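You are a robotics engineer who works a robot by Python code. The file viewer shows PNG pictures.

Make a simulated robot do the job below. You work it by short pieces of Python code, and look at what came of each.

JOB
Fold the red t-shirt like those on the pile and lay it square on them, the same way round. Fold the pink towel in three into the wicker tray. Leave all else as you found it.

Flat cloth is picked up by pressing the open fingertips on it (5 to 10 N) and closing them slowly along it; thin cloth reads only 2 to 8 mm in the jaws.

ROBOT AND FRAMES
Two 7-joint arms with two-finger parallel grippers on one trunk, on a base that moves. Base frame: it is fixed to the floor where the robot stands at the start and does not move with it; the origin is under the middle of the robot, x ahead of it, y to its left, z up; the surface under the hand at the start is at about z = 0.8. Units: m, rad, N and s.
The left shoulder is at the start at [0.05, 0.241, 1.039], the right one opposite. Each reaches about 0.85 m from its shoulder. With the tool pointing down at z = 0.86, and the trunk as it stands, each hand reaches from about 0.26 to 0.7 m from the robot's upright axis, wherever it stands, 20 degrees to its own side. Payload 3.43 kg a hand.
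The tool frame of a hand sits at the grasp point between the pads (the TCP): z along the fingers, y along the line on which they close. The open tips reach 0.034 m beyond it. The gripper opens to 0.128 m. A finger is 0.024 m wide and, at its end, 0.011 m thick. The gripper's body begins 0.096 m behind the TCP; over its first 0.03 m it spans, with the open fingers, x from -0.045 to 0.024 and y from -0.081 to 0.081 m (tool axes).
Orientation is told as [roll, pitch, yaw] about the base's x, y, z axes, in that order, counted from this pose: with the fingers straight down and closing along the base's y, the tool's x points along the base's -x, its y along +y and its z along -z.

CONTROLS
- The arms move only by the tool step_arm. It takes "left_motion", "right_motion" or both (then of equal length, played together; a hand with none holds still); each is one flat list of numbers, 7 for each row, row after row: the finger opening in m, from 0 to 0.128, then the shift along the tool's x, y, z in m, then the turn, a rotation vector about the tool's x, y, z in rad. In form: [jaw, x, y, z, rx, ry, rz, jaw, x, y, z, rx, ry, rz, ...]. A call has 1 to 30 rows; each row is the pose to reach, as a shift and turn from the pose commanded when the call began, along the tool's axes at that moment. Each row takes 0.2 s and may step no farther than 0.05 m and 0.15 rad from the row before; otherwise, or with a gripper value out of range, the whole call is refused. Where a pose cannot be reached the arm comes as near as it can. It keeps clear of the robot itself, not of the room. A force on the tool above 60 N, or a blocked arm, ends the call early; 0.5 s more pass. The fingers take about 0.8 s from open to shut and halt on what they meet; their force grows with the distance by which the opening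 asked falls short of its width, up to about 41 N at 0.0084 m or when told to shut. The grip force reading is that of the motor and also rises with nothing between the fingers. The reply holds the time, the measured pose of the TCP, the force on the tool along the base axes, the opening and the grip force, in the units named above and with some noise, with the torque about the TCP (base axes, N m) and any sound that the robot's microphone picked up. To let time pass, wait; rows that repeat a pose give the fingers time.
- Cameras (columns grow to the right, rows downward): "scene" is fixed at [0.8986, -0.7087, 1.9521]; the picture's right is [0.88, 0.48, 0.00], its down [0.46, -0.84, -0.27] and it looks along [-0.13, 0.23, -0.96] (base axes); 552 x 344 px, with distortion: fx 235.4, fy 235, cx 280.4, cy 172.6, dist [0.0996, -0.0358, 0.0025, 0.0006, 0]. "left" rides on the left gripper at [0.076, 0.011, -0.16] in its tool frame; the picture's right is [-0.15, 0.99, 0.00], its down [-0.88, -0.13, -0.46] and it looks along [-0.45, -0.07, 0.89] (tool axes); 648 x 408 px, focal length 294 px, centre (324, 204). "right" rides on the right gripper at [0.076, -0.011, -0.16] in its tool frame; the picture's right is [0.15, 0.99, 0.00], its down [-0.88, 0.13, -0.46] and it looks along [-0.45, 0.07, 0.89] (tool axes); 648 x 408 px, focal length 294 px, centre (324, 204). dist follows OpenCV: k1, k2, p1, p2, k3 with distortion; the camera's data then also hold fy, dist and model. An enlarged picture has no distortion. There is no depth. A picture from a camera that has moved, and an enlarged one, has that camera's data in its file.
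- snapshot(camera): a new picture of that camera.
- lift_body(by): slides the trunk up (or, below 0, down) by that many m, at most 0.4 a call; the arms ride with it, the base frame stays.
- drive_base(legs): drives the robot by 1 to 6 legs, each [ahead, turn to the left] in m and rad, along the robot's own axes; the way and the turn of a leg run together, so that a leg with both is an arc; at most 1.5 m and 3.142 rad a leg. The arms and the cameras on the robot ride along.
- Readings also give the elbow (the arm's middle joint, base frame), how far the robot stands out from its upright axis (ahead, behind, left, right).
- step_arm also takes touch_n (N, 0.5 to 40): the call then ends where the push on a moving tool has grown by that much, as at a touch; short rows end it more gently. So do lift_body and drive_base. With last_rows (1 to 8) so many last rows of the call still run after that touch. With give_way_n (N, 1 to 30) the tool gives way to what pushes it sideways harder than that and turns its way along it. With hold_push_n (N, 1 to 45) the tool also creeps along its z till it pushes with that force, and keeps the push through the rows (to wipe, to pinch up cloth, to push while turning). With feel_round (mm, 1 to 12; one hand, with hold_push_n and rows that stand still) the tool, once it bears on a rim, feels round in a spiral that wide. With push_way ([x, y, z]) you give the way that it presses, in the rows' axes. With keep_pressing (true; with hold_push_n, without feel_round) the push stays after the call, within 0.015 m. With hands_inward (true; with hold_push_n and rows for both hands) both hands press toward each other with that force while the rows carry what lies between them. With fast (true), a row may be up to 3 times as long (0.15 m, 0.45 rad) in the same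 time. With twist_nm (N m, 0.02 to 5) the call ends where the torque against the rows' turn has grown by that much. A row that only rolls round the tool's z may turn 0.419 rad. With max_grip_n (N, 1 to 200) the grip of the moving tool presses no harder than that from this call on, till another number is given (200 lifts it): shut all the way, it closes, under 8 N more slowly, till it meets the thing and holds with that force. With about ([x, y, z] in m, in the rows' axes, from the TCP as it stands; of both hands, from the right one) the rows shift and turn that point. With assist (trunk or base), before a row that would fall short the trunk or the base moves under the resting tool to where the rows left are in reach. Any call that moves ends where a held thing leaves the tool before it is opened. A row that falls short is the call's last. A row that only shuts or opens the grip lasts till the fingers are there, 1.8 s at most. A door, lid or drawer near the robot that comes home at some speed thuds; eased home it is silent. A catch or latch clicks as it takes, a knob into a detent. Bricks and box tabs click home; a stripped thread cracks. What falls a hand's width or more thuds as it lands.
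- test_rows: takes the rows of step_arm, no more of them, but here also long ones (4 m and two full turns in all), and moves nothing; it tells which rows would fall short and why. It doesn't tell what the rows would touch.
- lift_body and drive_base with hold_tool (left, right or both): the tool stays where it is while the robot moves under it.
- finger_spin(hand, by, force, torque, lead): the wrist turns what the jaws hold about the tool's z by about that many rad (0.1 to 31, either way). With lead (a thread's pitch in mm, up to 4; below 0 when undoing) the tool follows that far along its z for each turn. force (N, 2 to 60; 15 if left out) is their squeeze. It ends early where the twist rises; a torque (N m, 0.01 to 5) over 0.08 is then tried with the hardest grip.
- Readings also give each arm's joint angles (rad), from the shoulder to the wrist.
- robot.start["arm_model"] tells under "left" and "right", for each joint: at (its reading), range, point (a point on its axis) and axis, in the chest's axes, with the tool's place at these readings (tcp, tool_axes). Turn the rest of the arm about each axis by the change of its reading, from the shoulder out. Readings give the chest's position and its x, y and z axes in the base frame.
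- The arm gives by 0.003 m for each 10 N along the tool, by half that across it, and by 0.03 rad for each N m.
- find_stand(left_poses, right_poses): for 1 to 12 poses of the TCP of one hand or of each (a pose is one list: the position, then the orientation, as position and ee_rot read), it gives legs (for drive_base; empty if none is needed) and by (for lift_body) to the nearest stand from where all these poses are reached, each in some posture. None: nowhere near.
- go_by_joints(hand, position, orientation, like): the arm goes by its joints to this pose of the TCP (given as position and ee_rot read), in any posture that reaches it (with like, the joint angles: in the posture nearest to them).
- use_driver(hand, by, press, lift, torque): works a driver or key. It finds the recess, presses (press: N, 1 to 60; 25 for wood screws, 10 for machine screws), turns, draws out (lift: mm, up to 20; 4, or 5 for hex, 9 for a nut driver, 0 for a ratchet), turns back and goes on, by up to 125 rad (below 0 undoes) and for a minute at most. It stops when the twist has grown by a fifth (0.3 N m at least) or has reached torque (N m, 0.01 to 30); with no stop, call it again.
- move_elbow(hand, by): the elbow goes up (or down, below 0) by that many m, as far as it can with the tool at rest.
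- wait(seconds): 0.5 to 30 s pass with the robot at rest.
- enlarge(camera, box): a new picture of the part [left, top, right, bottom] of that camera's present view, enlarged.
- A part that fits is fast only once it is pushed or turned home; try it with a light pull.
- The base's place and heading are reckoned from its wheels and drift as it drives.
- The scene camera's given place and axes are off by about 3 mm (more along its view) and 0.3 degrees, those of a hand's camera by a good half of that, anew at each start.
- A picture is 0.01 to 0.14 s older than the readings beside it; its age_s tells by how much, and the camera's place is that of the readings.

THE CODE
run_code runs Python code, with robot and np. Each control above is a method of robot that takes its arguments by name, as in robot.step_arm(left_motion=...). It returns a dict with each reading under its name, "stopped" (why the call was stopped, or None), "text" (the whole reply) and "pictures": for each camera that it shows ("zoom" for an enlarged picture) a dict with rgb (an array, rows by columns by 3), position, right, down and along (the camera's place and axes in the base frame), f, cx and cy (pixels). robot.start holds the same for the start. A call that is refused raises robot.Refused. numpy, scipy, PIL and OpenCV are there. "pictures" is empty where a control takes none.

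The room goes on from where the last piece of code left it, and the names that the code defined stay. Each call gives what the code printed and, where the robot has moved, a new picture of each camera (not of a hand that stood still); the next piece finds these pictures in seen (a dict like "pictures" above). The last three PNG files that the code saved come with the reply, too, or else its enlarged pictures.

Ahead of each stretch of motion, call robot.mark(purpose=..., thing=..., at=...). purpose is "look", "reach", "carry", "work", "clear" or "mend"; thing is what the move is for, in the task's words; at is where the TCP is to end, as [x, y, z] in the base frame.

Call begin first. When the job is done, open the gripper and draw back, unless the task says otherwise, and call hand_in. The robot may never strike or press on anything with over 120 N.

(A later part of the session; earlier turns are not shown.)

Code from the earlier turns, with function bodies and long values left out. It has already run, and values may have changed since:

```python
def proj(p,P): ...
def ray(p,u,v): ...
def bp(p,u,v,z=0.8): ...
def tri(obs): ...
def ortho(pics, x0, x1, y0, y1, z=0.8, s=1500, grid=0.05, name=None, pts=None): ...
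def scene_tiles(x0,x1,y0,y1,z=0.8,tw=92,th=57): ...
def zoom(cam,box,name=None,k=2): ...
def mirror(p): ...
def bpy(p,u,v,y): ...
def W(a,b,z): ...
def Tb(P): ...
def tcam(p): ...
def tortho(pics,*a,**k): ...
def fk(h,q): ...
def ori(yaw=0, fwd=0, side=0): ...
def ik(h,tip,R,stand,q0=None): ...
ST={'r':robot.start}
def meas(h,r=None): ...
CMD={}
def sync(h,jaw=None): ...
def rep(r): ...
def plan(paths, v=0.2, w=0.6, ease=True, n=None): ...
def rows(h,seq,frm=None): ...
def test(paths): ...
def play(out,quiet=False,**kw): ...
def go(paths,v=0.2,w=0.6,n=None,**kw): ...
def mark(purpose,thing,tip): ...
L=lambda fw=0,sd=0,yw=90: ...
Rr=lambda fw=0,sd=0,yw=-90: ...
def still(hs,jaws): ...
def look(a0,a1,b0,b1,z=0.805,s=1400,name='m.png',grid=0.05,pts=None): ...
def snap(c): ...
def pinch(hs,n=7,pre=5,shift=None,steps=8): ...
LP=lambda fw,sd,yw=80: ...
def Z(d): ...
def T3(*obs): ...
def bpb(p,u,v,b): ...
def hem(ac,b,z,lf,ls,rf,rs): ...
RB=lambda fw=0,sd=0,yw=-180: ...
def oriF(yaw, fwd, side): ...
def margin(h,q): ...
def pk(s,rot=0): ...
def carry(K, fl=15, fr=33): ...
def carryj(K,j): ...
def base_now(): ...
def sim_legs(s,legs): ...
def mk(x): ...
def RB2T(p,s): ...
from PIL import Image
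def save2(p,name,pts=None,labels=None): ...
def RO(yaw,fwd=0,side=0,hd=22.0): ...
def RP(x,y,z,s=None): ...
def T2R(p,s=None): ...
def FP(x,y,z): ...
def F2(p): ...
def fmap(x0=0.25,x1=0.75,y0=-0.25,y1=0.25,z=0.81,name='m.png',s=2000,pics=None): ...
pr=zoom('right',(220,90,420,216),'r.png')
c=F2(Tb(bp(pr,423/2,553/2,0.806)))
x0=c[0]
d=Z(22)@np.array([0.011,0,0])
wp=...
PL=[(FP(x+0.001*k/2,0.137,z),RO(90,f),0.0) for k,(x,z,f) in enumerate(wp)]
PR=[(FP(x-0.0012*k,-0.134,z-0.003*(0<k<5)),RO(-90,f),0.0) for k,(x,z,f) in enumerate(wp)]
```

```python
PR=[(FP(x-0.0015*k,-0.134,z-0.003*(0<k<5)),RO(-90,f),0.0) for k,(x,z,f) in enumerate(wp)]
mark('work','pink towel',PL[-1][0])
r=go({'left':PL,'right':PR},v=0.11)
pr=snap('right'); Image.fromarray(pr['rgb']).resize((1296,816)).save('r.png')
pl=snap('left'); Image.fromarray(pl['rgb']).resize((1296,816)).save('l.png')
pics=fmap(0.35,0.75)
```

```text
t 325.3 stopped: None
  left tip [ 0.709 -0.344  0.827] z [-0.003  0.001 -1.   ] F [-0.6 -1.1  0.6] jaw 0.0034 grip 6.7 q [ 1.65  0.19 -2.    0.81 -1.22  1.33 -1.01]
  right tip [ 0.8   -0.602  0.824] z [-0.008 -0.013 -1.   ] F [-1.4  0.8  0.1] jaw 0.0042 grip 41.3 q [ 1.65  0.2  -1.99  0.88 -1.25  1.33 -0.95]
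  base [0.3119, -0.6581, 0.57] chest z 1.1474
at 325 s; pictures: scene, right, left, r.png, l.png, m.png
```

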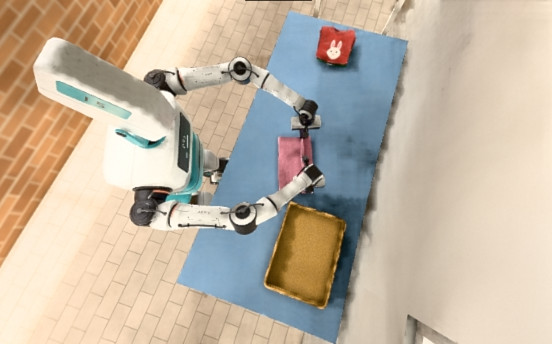

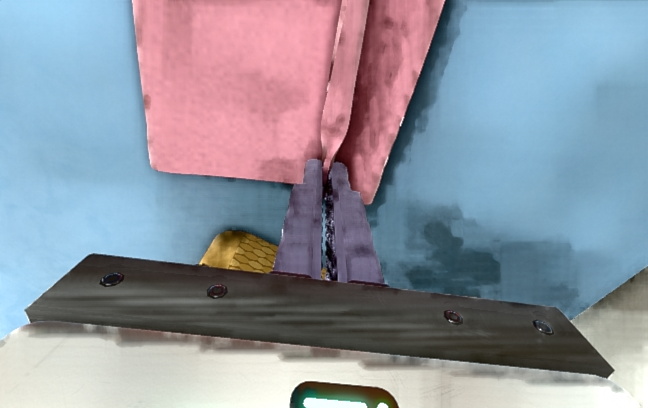

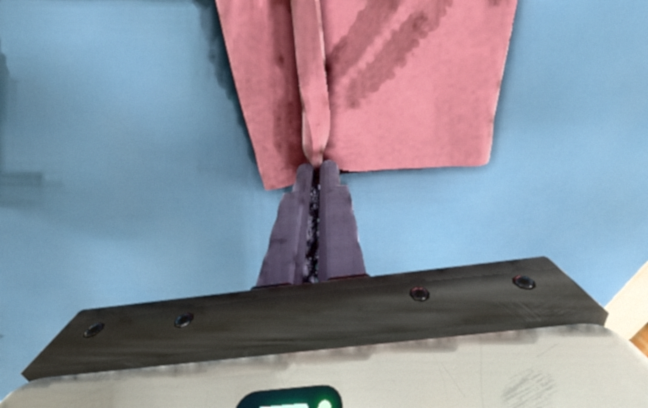

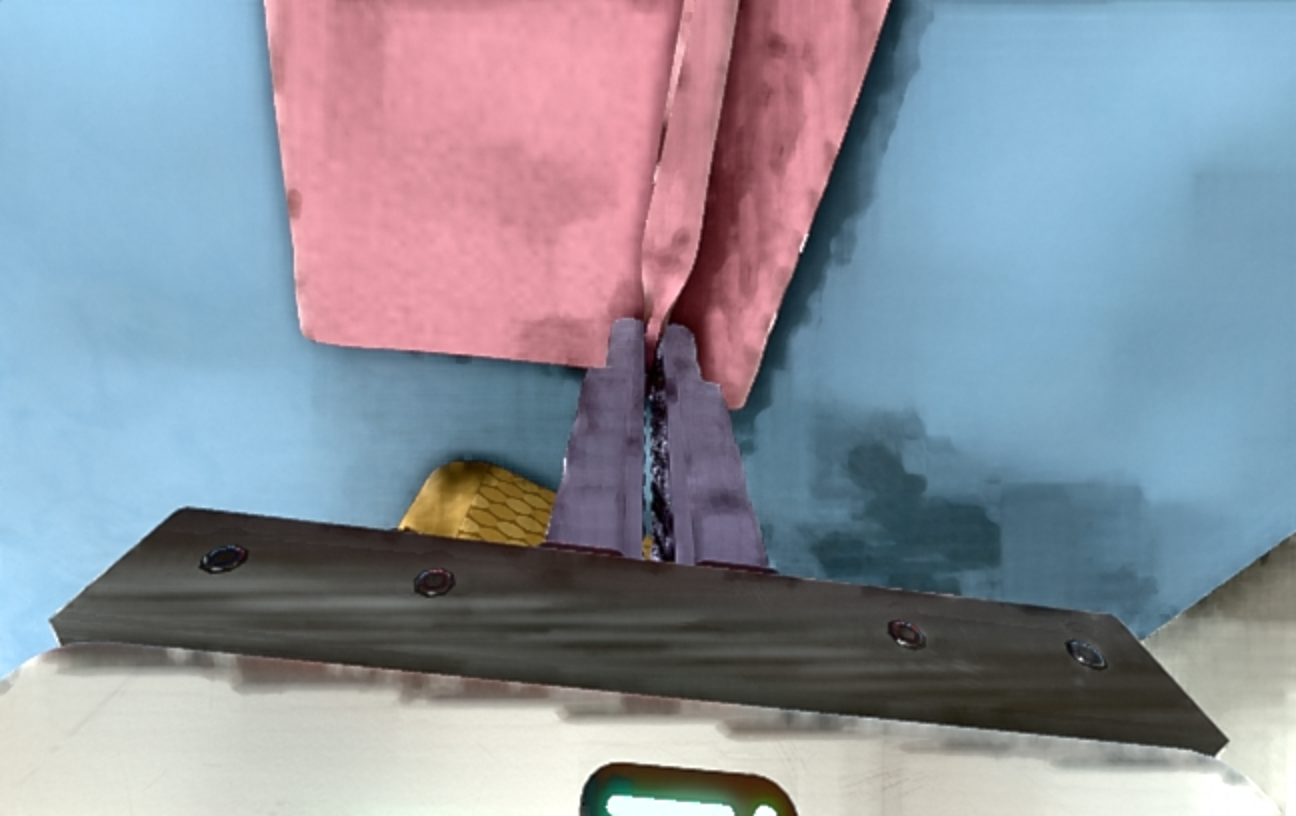

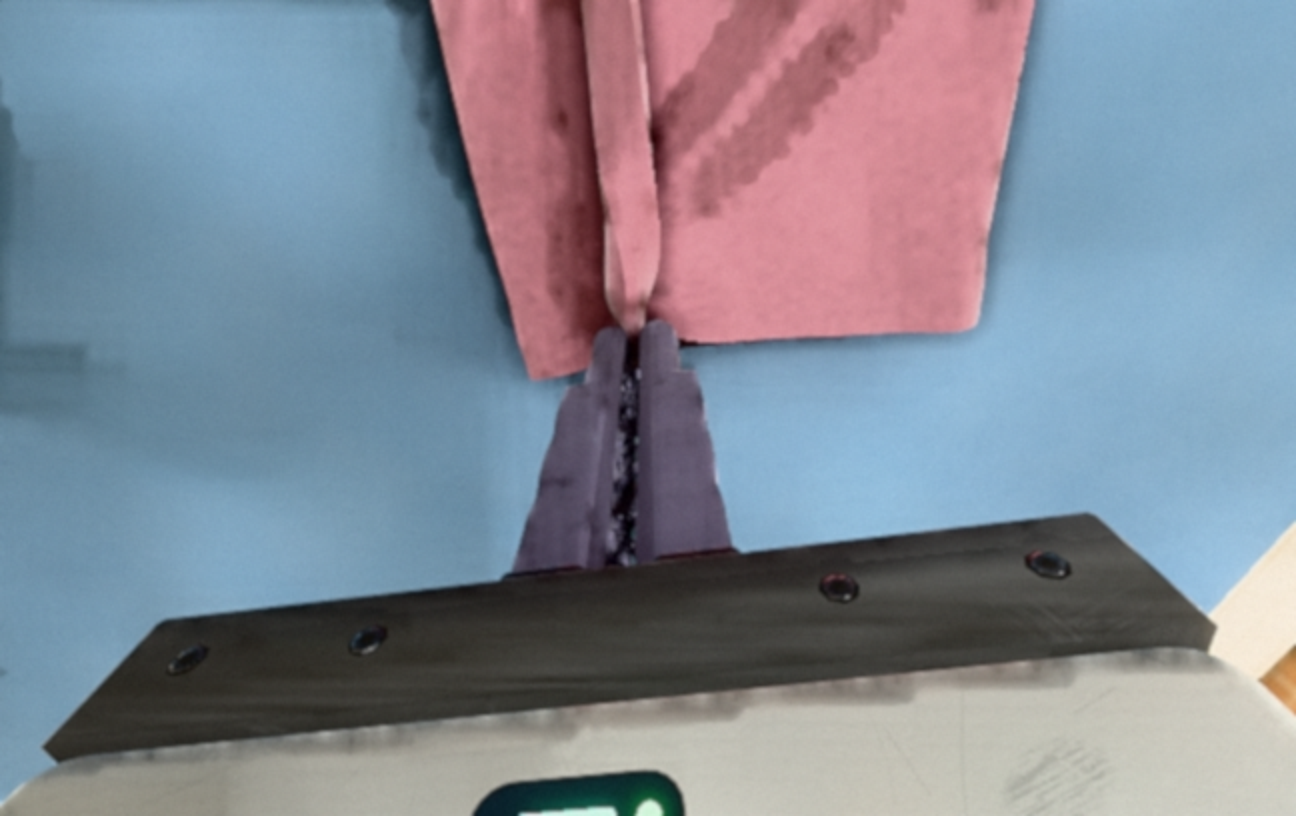

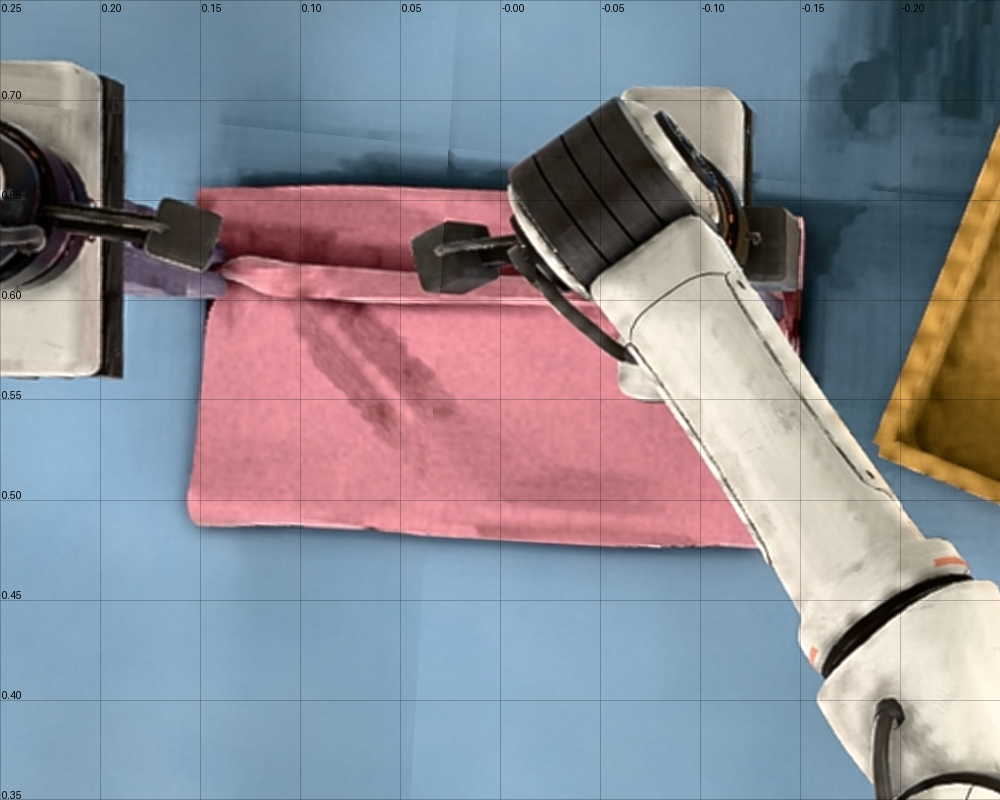

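```python
xl,xr=0.615,0.603
st_=[(0.004,0.012,0.831,0),(0.010,0.024,0.831,2),(0.015,0.032,0.831,4),(0.015,0.032,0.831,4),(0.024,0.032,0.832,7),(0.033,0.032,0.833,10),(0.042,0.032,0.835,12),(0.047,0.032,0.845,14),(0.045,0.034,0.865,15)]
PL=[(FP(xl+d,0.137,z),RO(90,f),j) for d,j,z,f in st_]
PR=[(FP(xr+d,-0.134,z+0.001),RO(-90,f),j) for d,j,z,f in st_]
test({'left':PL,'right':PR})
mark('clear','pink towel',PL[-1][0])
r=play({'left':PL,'right':PR})
pr=snap('right'); Image.fromarray(pr['rgb']).resize((1296,816)).save('r.png')
pl=snap('left'); Image.fromarray(pl['rgb']).resize((1296,816)).save('l.png')
pics=fmap(0.35,0.75)
```

```text
every row is in reach
t 328.0 stopped: None
  left tip [ 0.751 -0.327  0.862] z [ 0.237  0.101 -0.966] F [-0.1 -0.1  0.3] jaw 0.0327 grip 0.1 q [ 1.76  0.26 -2.07  1.03 -1.35  1.1  -0.84]
  right tip [ 0.842 -0.586  0.86 ] z [ 0.234  0.085 -0.969] F [-0.5  1.5 -1.4] jaw 0.035 grip 0.1 q [ 1.75  0.28 -2.02  1.09 -1.41  1.13 -0.78]
  base [0.3119, -0.6581, 0.57] chest z 1.1494
at 328 s; pictures: scene, right, left, r.png, l.png, m.png
```

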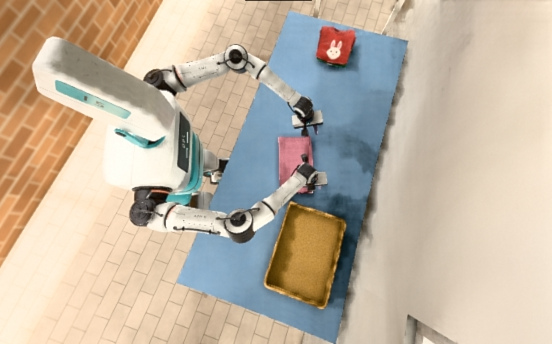

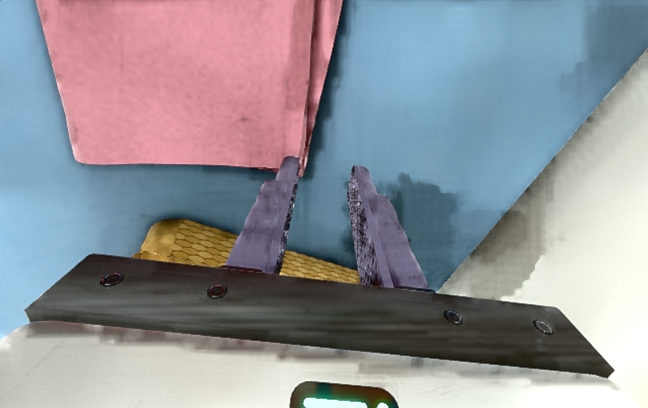

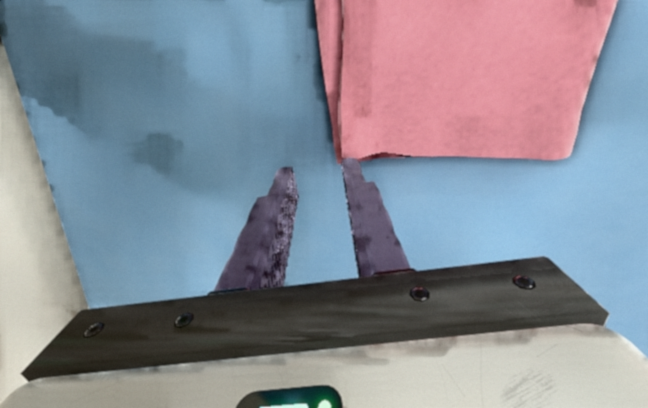

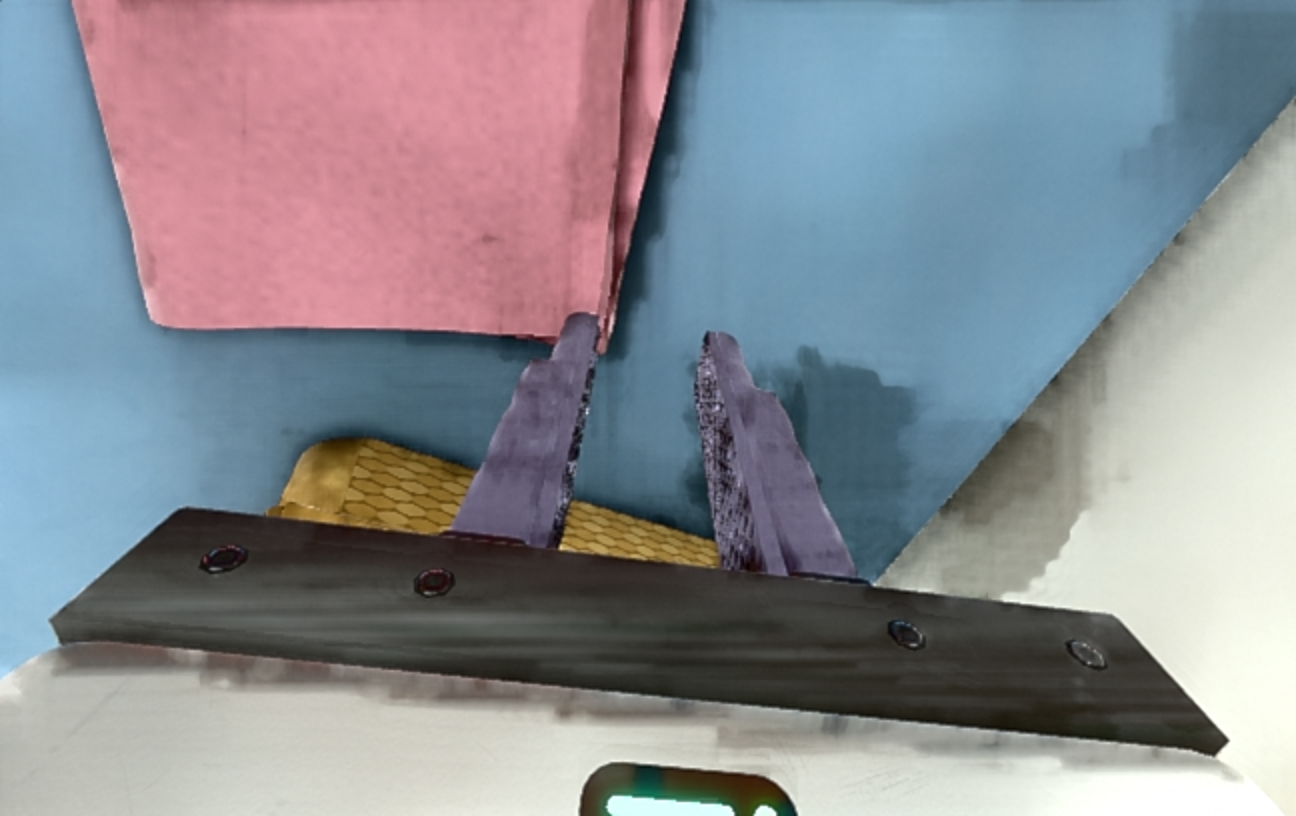

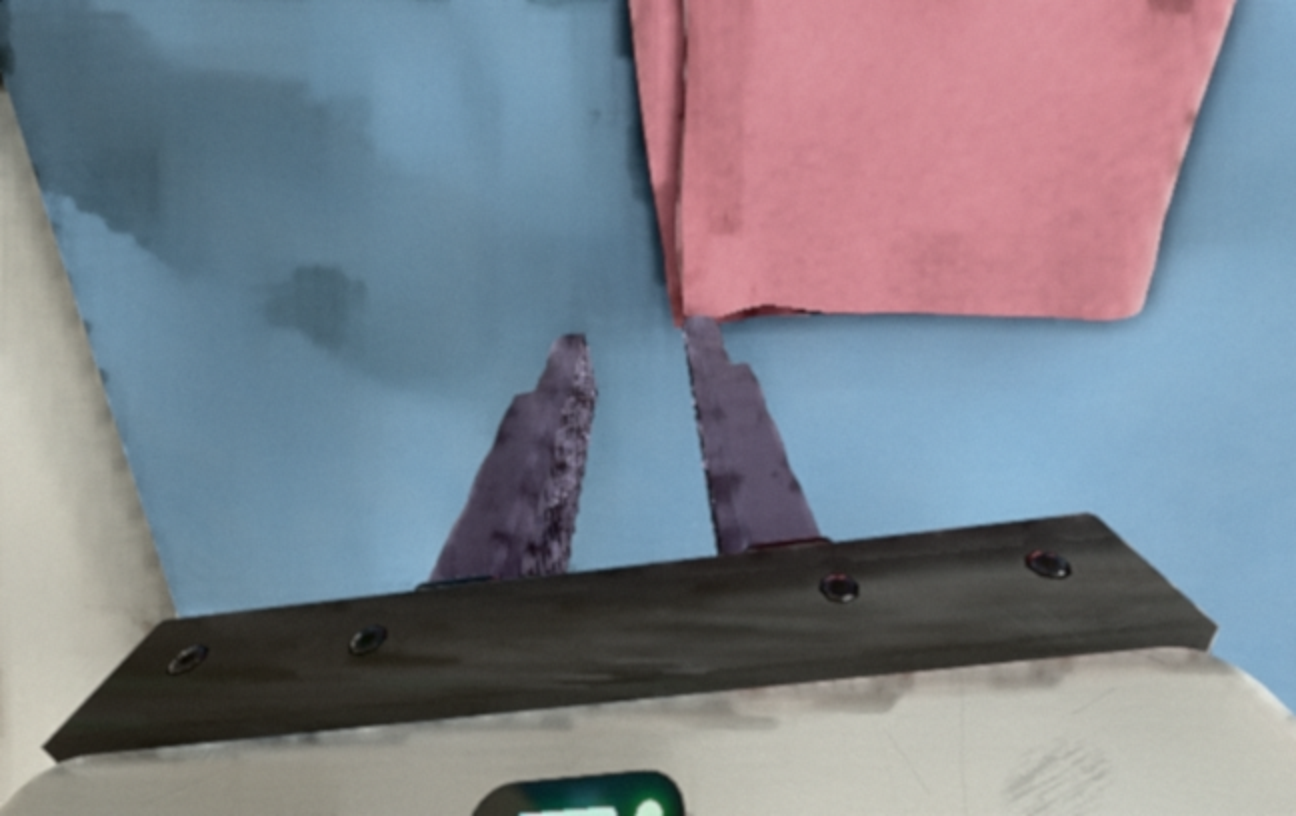

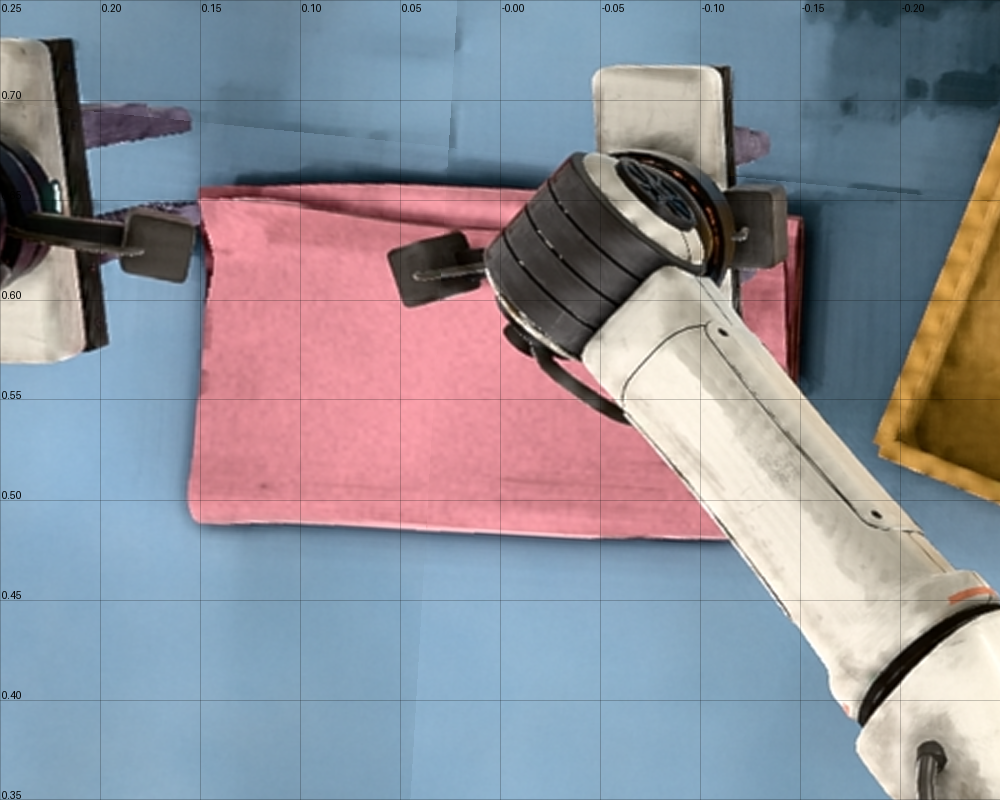

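```python
for q in [(152,322),(110,160),(75,5),(300,327),(520,336)]: print('R',q,F2(Tb(bp(pr,q[0]/2,q[1]/2,0.815))).round(4))
for q in [(1142,310),(1185,150),(1232,5),(1100,320),(850,313)]: print('L',q,F2(Tb(bp(pl,q[0]/2,q[1]/2,0.815))).round(4))
ql=np.array(ST['r']['left_joint angles']); qr=np.array(ST['r']['right_joint angles'])
for hd in (-3,-6,-10):
    S=(0.190,-0.703,hd,1.149)
    for a,z,f in ((0.98,1.04,50),(0.98,0.96,45),(0.90,0.89,35),(0.83,0.825,22),(0.83,0.825,15)):
        q1,e1=ik('left',(a,-0.743,z),ori(90,f,0),S,ql); q2,e2=ik('right',(a,-0.999,z),ori(-90,f,0),S,qr)
        print(hd,a,z,f,round(e1,4),q1.round(2),round(e2,4),q2.round(2))
```

```text
R (152, 322) [ 0.483 -0.151  0.815]
R (110, 160) [ 0.483 -0.099  0.815]
R (75, 5) [ 0.484 -0.059  0.815]
R (300, 327) [ 0.529 -0.151  0.815]
R (520, 336) [ 0.609 -0.15   0.815]
L (1142, 310) [0.497 0.148 0.815]
L (1185, 150) [0.496 0.097 0.815]
L (1232, 5) [0.494 0.06  0.815]
L (1100, 320) [0.509 0.151 0.815]
L (850, 313) [0.593 0.144 0.815]
-3 0.98 1.04 50 0.0 [ 1.87 -0.19 -2.14  0.61 -1.6   0.9  -0.55] 0.0 [ 1.89  0.51 -2.    1.02 -1.65  0.71 -0.96]
-3 0.98 0.96 45 0.0001 [ 1.7  -0.25 -2.16  0.43 -1.54  0.87 -0.66] 0.0 [ 1.76  0.46 -2.02  0.92 -1.6   0.68 -1.02]
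-3 0.9 0.89 35 0.0 [ 1.76 -0.1  -2.15  0.9  -1.62  0.93 -0.39] 0.0 [ 1.78  0.59 -2.07  1.23 -1.67  0.76 -0.86]
-3 0.83 0.825 22 0.0 [ 1.7  -0.07 -2.13  0.98 -1.5   1.   -0.42] 0.0 [ 1.73  0.62 -2.1   1.3  -1.57  0.88 -0.9 ]
-3 0.83 0.825 15 0.0 [ 1.64 -0.13 -2.07  0.75 -1.36  1.12 -0.64] 0.0 [ 1.69  0.54 -2.04  1.11 -1.42  1.02 -1.07]
-6 0.98 1.04 50 0.0 [ 1.91 -0.08 -2.15  0.76 -1.66  0.91 -0.45] 0.0 [ 1.86  0.4  -1.98  0.92 -1.59  0.71 -1.03]
-6 0.98 0.96 45 0.0 [ 1.76 -0.12 -2.18  0.64 -1.62  0.87 -0.52] 0.0 [ 1.73  0.35 -1.98  0.81 -1.54  0.69 -1.1 ]
-6 0.9 0.89 35 0.0 [ 1.78 -0.01 -2.15  1.   -1.67  0.94 -0.31] 0.0 [ 1.75  0.5  -2.05  1.15 -1.63  0.76 -0.91]
-6 0.83 0.825 22 0.0 [ 1.72  0.01 -2.14  1.08 -1.53  1.   -0.35] 0.0 [ 1.7   0.54 -2.07  1.23 -1.54  0.88 -0.94]
-6 0.83 0.825 15 0.0 [ 1.67 -0.03 -2.09  0.87 -1.37  1.1  -0.57] 0.0 [ 1.66  0.45 -2.01  1.02 -1.4   1.04 -1.12]
-10 0.98 1.04 50 0.0 [ 1.95  0.05 -2.16  0.92 -1.74  0.93 -0.35] 0.0 [ 1.81  0.26 -1.93  0.76 -1.52  0.71 -1.15]
-10 0.98 0.96 45 0.0 [ 1.82  0.02 -2.19  0.83 -1.7   0.88 -0.39] 0.0001 [ 1.68  0.19 -1.93  0.61 -1.46  0.71 -1.25]
-10 0.9 0.89 35 0.0 [ 1.81  0.11 -2.16  1.12 -1.72  0.96 -0.23] 0.0 [ 1.71  0.38 -2.02  1.02 -1.57  0.77 -0.99]
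-10 0.83 0.825 22 0.0 [ 1.75  0.12 -2.16  1.19 -1.57  0.99 -0.27] 0.0 [ 1.67  0.42 -2.04  1.11 -1.5   0.9  -1.01]
-10 0.83 0.825 15 0.0 [ 1.71  0.09 -2.11  1.01 -1.39  1.08 -0.49] 0.0 [ 1.63  0.32 -1.98  0.89 -1.38  1.06 -1.19]
at 328 s; pictures: none, as the robot has not moved
```

```python
PL=[(FP(0.58,0.133,0.868),RO(90,10),0.044),(FP(0.515,0.131,0.845),RO(90,5),0.048),(FP(0.512,0.131,0.815),RO(90,5),0.048)]
PR=[(FP(0.57,-0.132,0.868),RO(-90,10),0.044),(FP(0.503,-0.131,0.845),RO(-90,5),0.048),(FP(0.500,-0.131,0.815),RO(-90,5),0.048)]
test({'left':PL,'right':PR})
mark('reach','pink towel',FP(0.528,0.131,0.806))
r=go({'left':PL,'right':PR},v=0.13)
pr=zoom('right',(220,90,440,229),'r.png'); pl=zoom('left',(210,90,430,229),'l.png')
```

```text
every row is in reach
t 330.0 stopped: None
  left tip [ 0.616 -0.389  0.812] z [ 0.08   0.032 -0.996] F [-2.9  0.2  2.5] jaw 0.0475 grip 0.1 q [ 1.82  0.44 -2.15  1.58 -1.41  1.07 -0.51]
  right tip [ 0.703 -0.638  0.811] z [ 0.077  0.028 -0.997] F [ 0.6 -0.   1.1] jaw 0.0479 grip 0.3 q [ 1.79  0.45 -2.1   1.63 -1.46  1.1  -0.44]
  base [0.3119, -0.6581, 0.57] chest z 1.1488
at 330 s; pictures: scene, right, left, r.png, l.png
```

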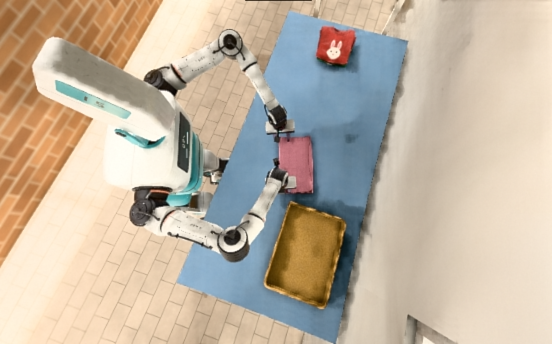

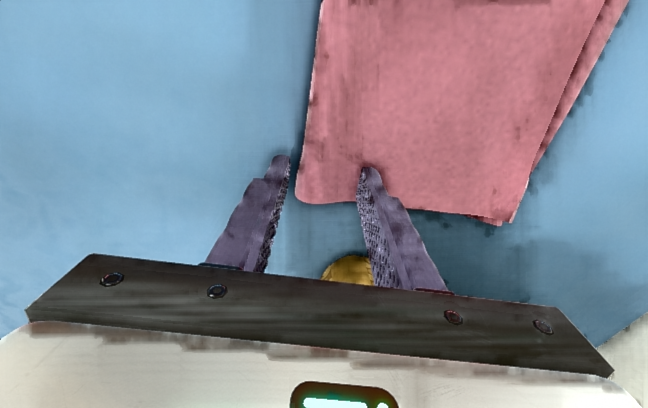

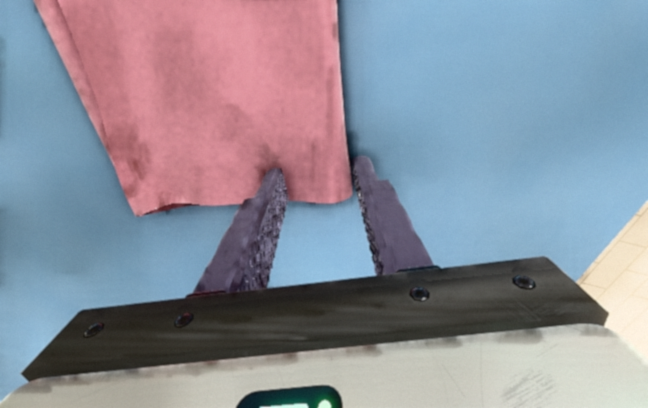

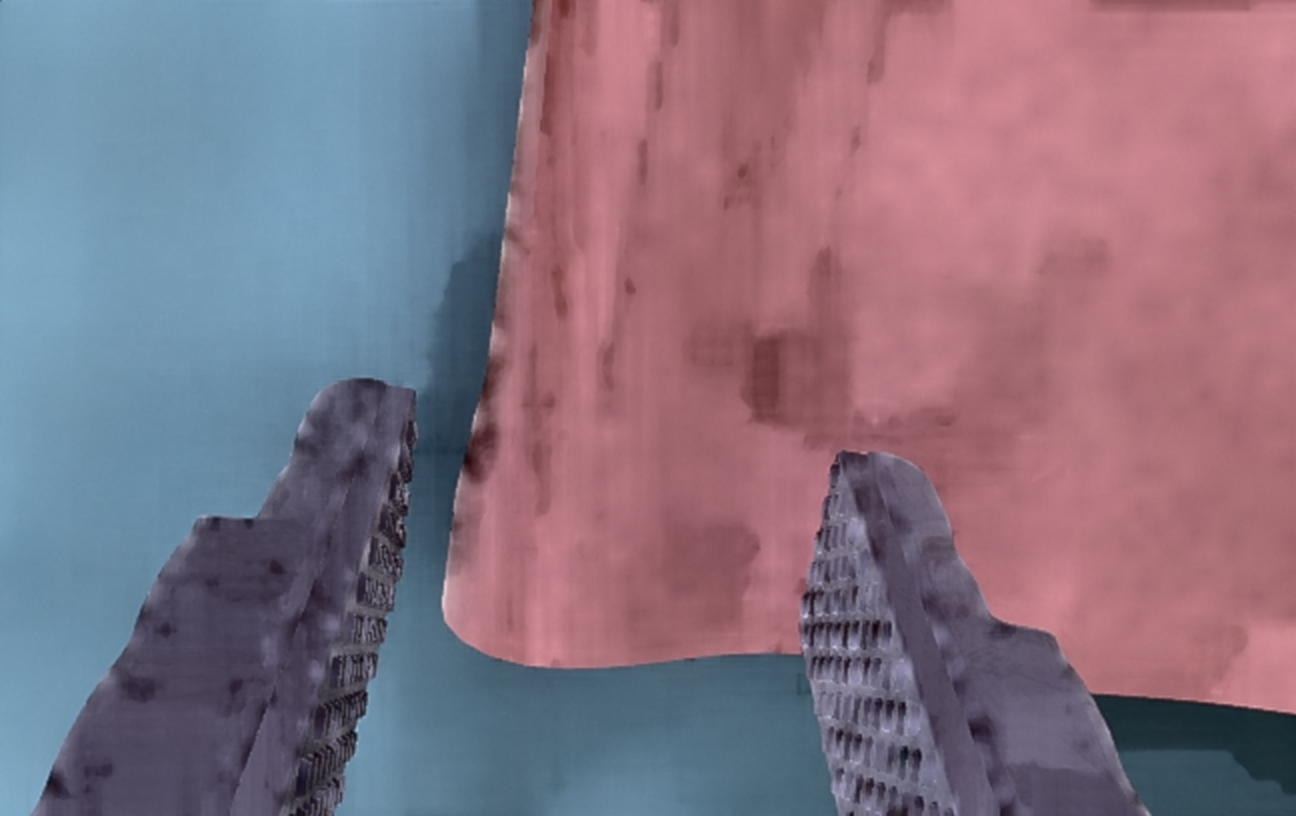

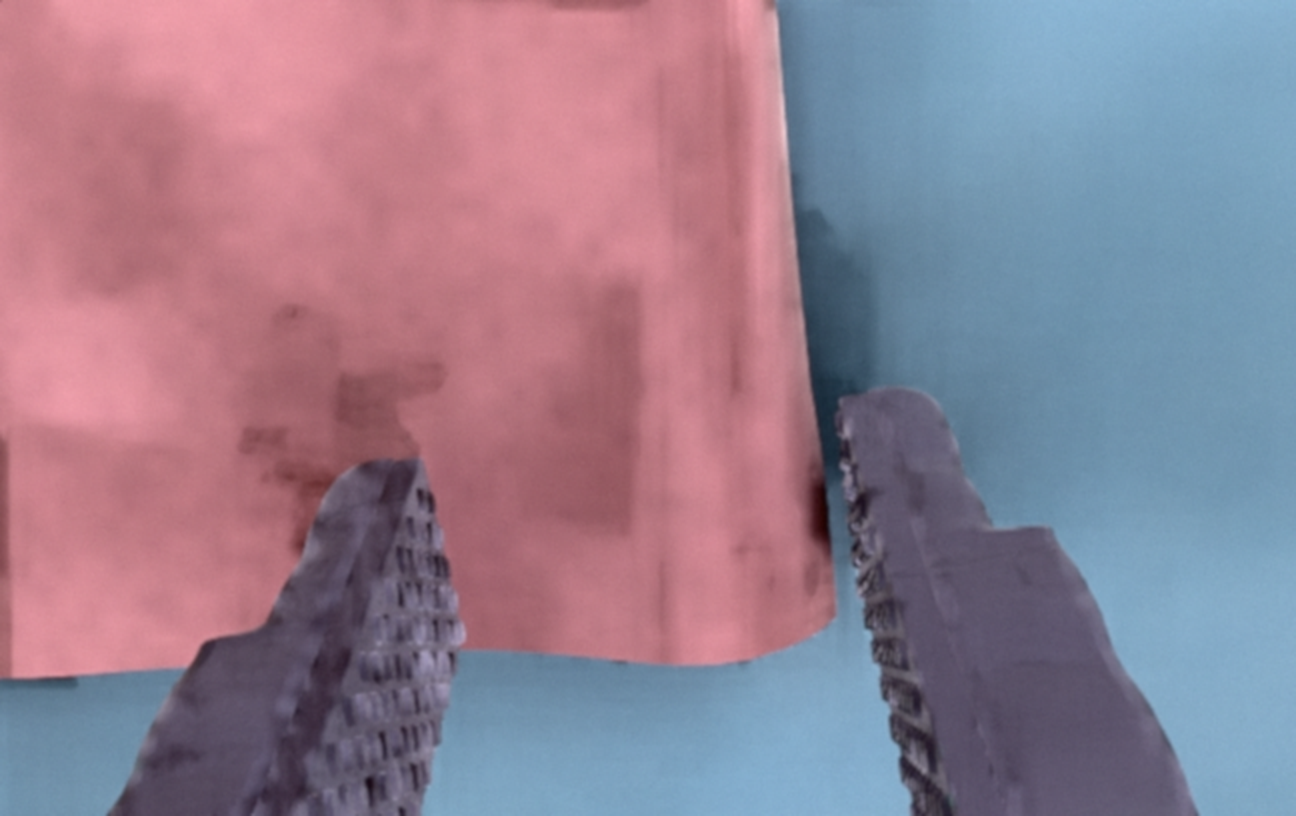

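```python
d=Z(22)@np.array([0.014,0,0.001])
r=pinch(['left','right'],n=7,pre=5,shift={'left':d,'right':d},steps=10)
pr=zoom('right',(220,90,440,229),'r.png'); pl=zoom('left',(210,90,430,229),'l.png')
sc=snap('scene'); u,v=proj(sc,np.array([W(*FP(0.56,0.0,0.81))]))[0]; zoom('scene',(int(u-60),int(v-38),int(u+60),int(v+38)),'s.png')
for h in('left','right'): print(F2(CMD[h][0]))
```

```text
t 333.6 stopped: None
  left tip [ 0.629 -0.385  0.809] z [ 0.08   0.034 -0.996] F [-3.1 -1.8  6.5] jaw 0.0095 grip 38.4 q [ 1.8   0.41 -2.14  1.51 -1.39  1.08 -0.55]
  right tip [ 0.716 -0.632  0.808] z [ 0.08   0.027 -0.996] F [-4.5 -1.   5.6] jaw 0.0099 grip 38.0 q [ 1.77  0.43 -2.09  1.56 -1.45  1.11 -0.49]
  base [0.3119, -0.6582, 0.57] chest z 1.1488
[0.526 0.13  0.809]
[ 0.514 -0.131  0.808]
at 334 s; pictures: scene, right, left, r.png, l.png, s.png
```

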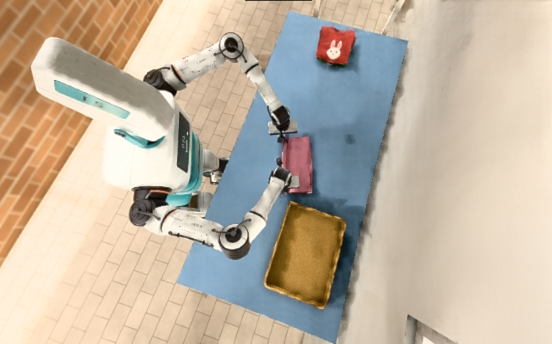

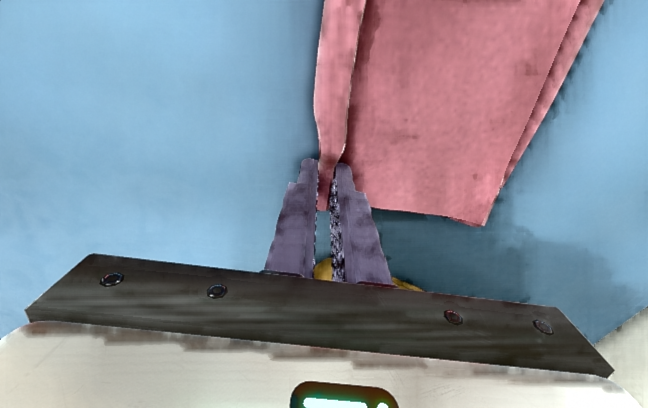

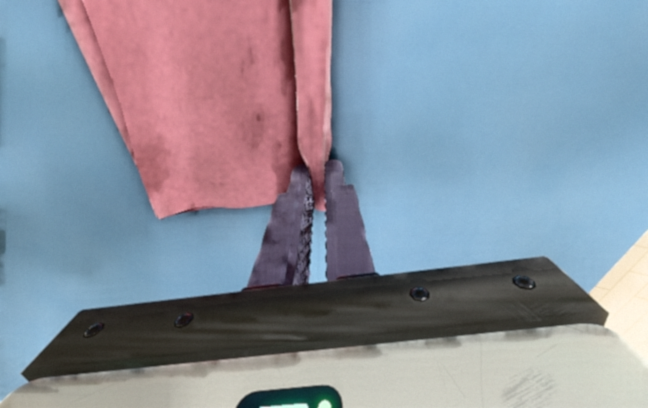

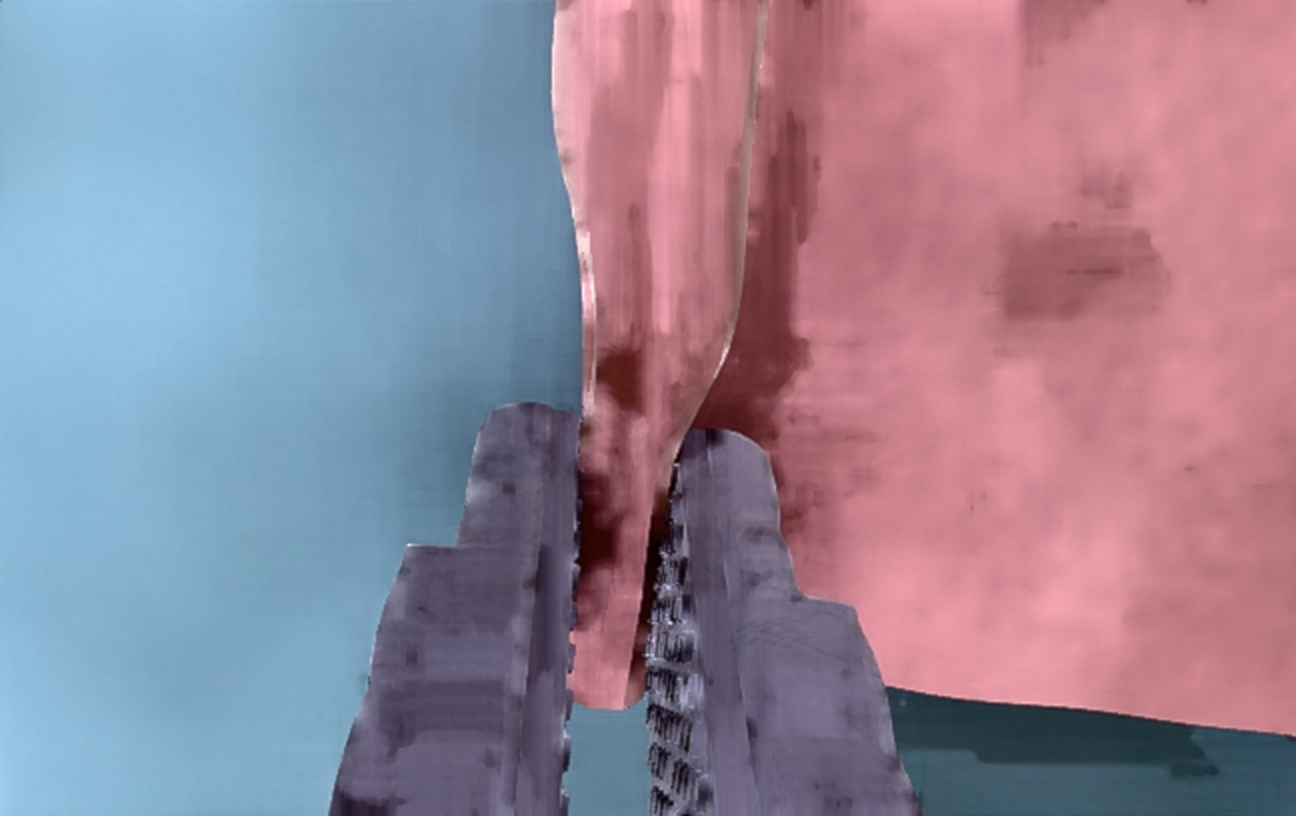

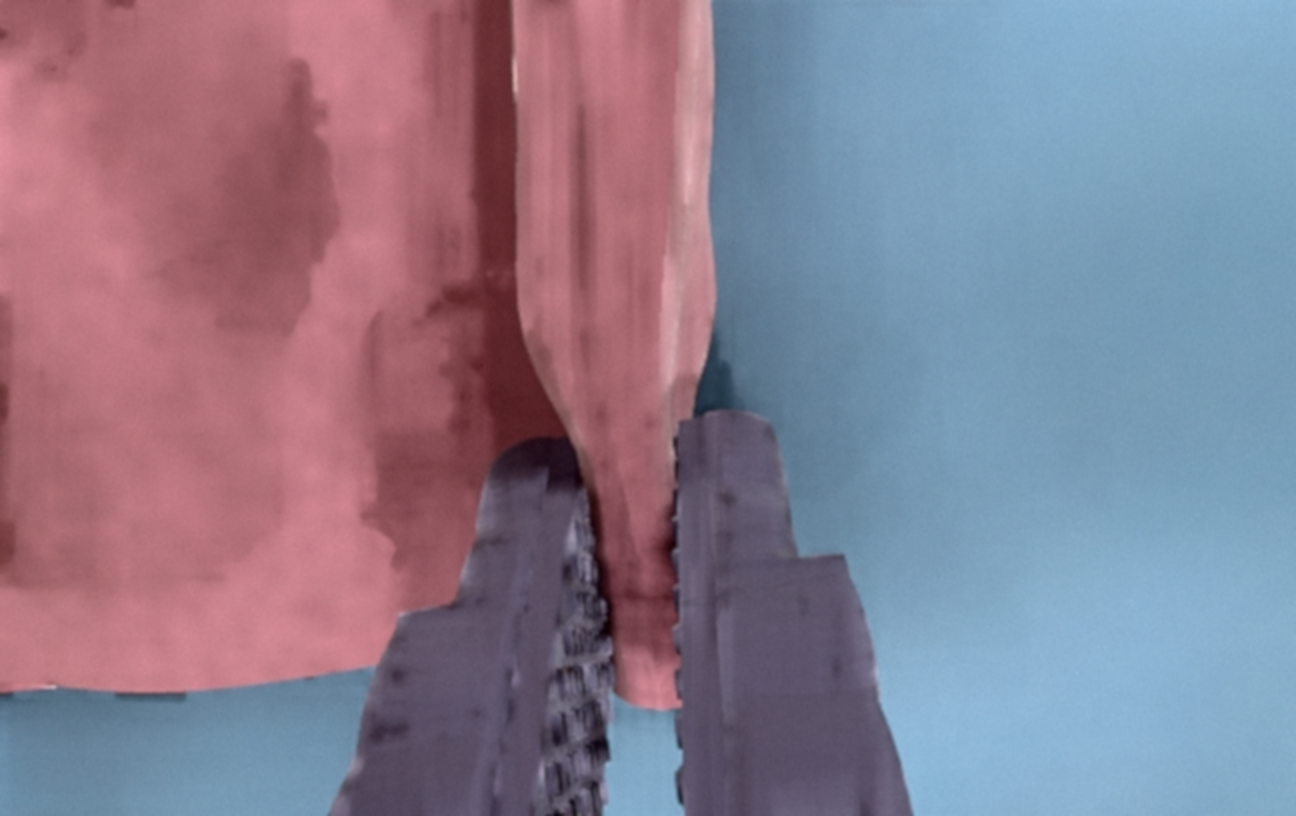

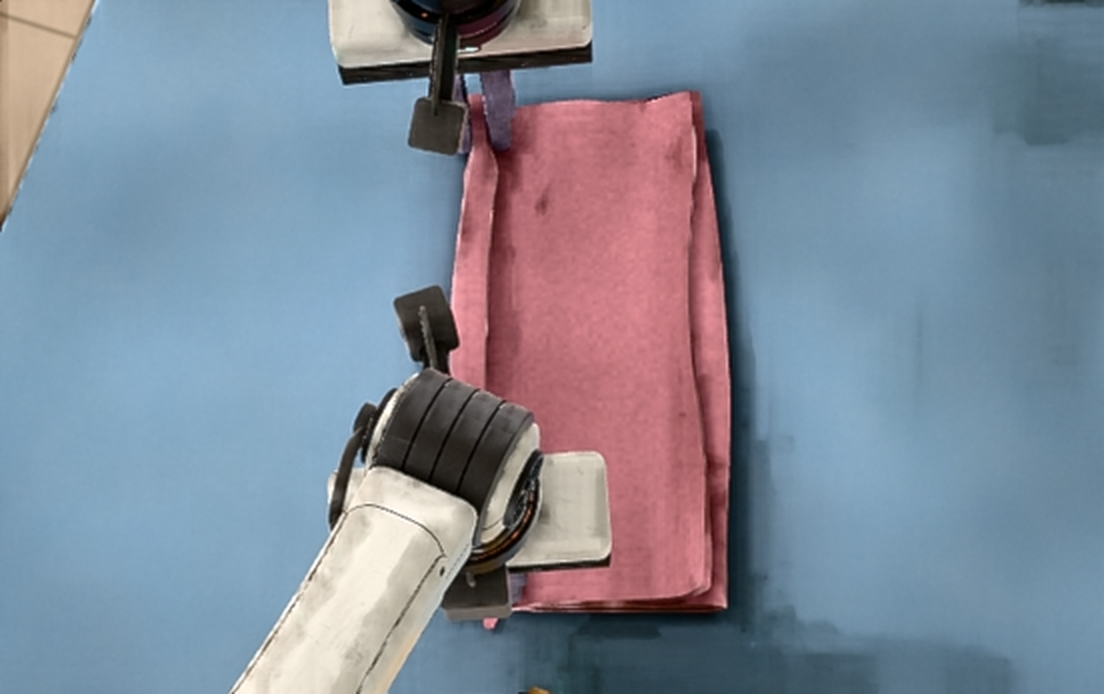

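```python
wp=[(0.532,0.83,6,0.0),(0.575,0.885,12,0.0),(0.62,0.96,20,-0.005),(0.65,1.05,28,-0.015)]
PL=[(FP(x+0.005*(1-k/3),0.131+dy,z),RO(90,f),0.0) for k,(x,z,f,dy) in enumerate(wp)]
PR=[(FP(x-0.007*(1-k/3),-0.132+dy,z),RO(-90,f),0.0) for k,(x,z,f,dy) in enumerate(wp)]
test({'left':PL,'right':PR})
mark('carry','pink towel',PL[-1][0])
r=go({'left':PL,'right':PR},v=0.11)
pr=snap('right'); Image.fromarray(pr['rgb']).resize((1296,816)).save('r.png')
pl=snap('left'); Image.fromarray(pl['rgb']).resize((1296,816)).save('l.png')
sc=snap('scene'); u,v=proj(sc,np.array([W(*FP(0.65,-0.015,0.98))]))[0]; zoom('scene',(int(u-70),int(v-44),int(u+70),int(v+44)),'s.png');
```

```text
every row is in reach
t 336.9 stopped: None
  left tip [ 0.751 -0.35   1.046] z [ 0.432  0.174 -0.885] F [ 0.4 -2.   0.7] jaw 0.0091 grip 36.6 q [ 2.1   0.35 -1.98  1.3  -1.41  1.2  -0.66]
  right tip [ 0.85  -0.597  1.046] z [ 0.431  0.173 -0.886] F [-1.6  1.4 -2.5] jaw 0.0091 grip 34.3 q [ 2.08  0.42 -1.94  1.34 -1.46  1.23 -0.68]
  base [0.3119, -0.6581, 0.57] chest z 1.1484
at 338 s; pictures: scene, right, left, r.png, l.png, s.png
```

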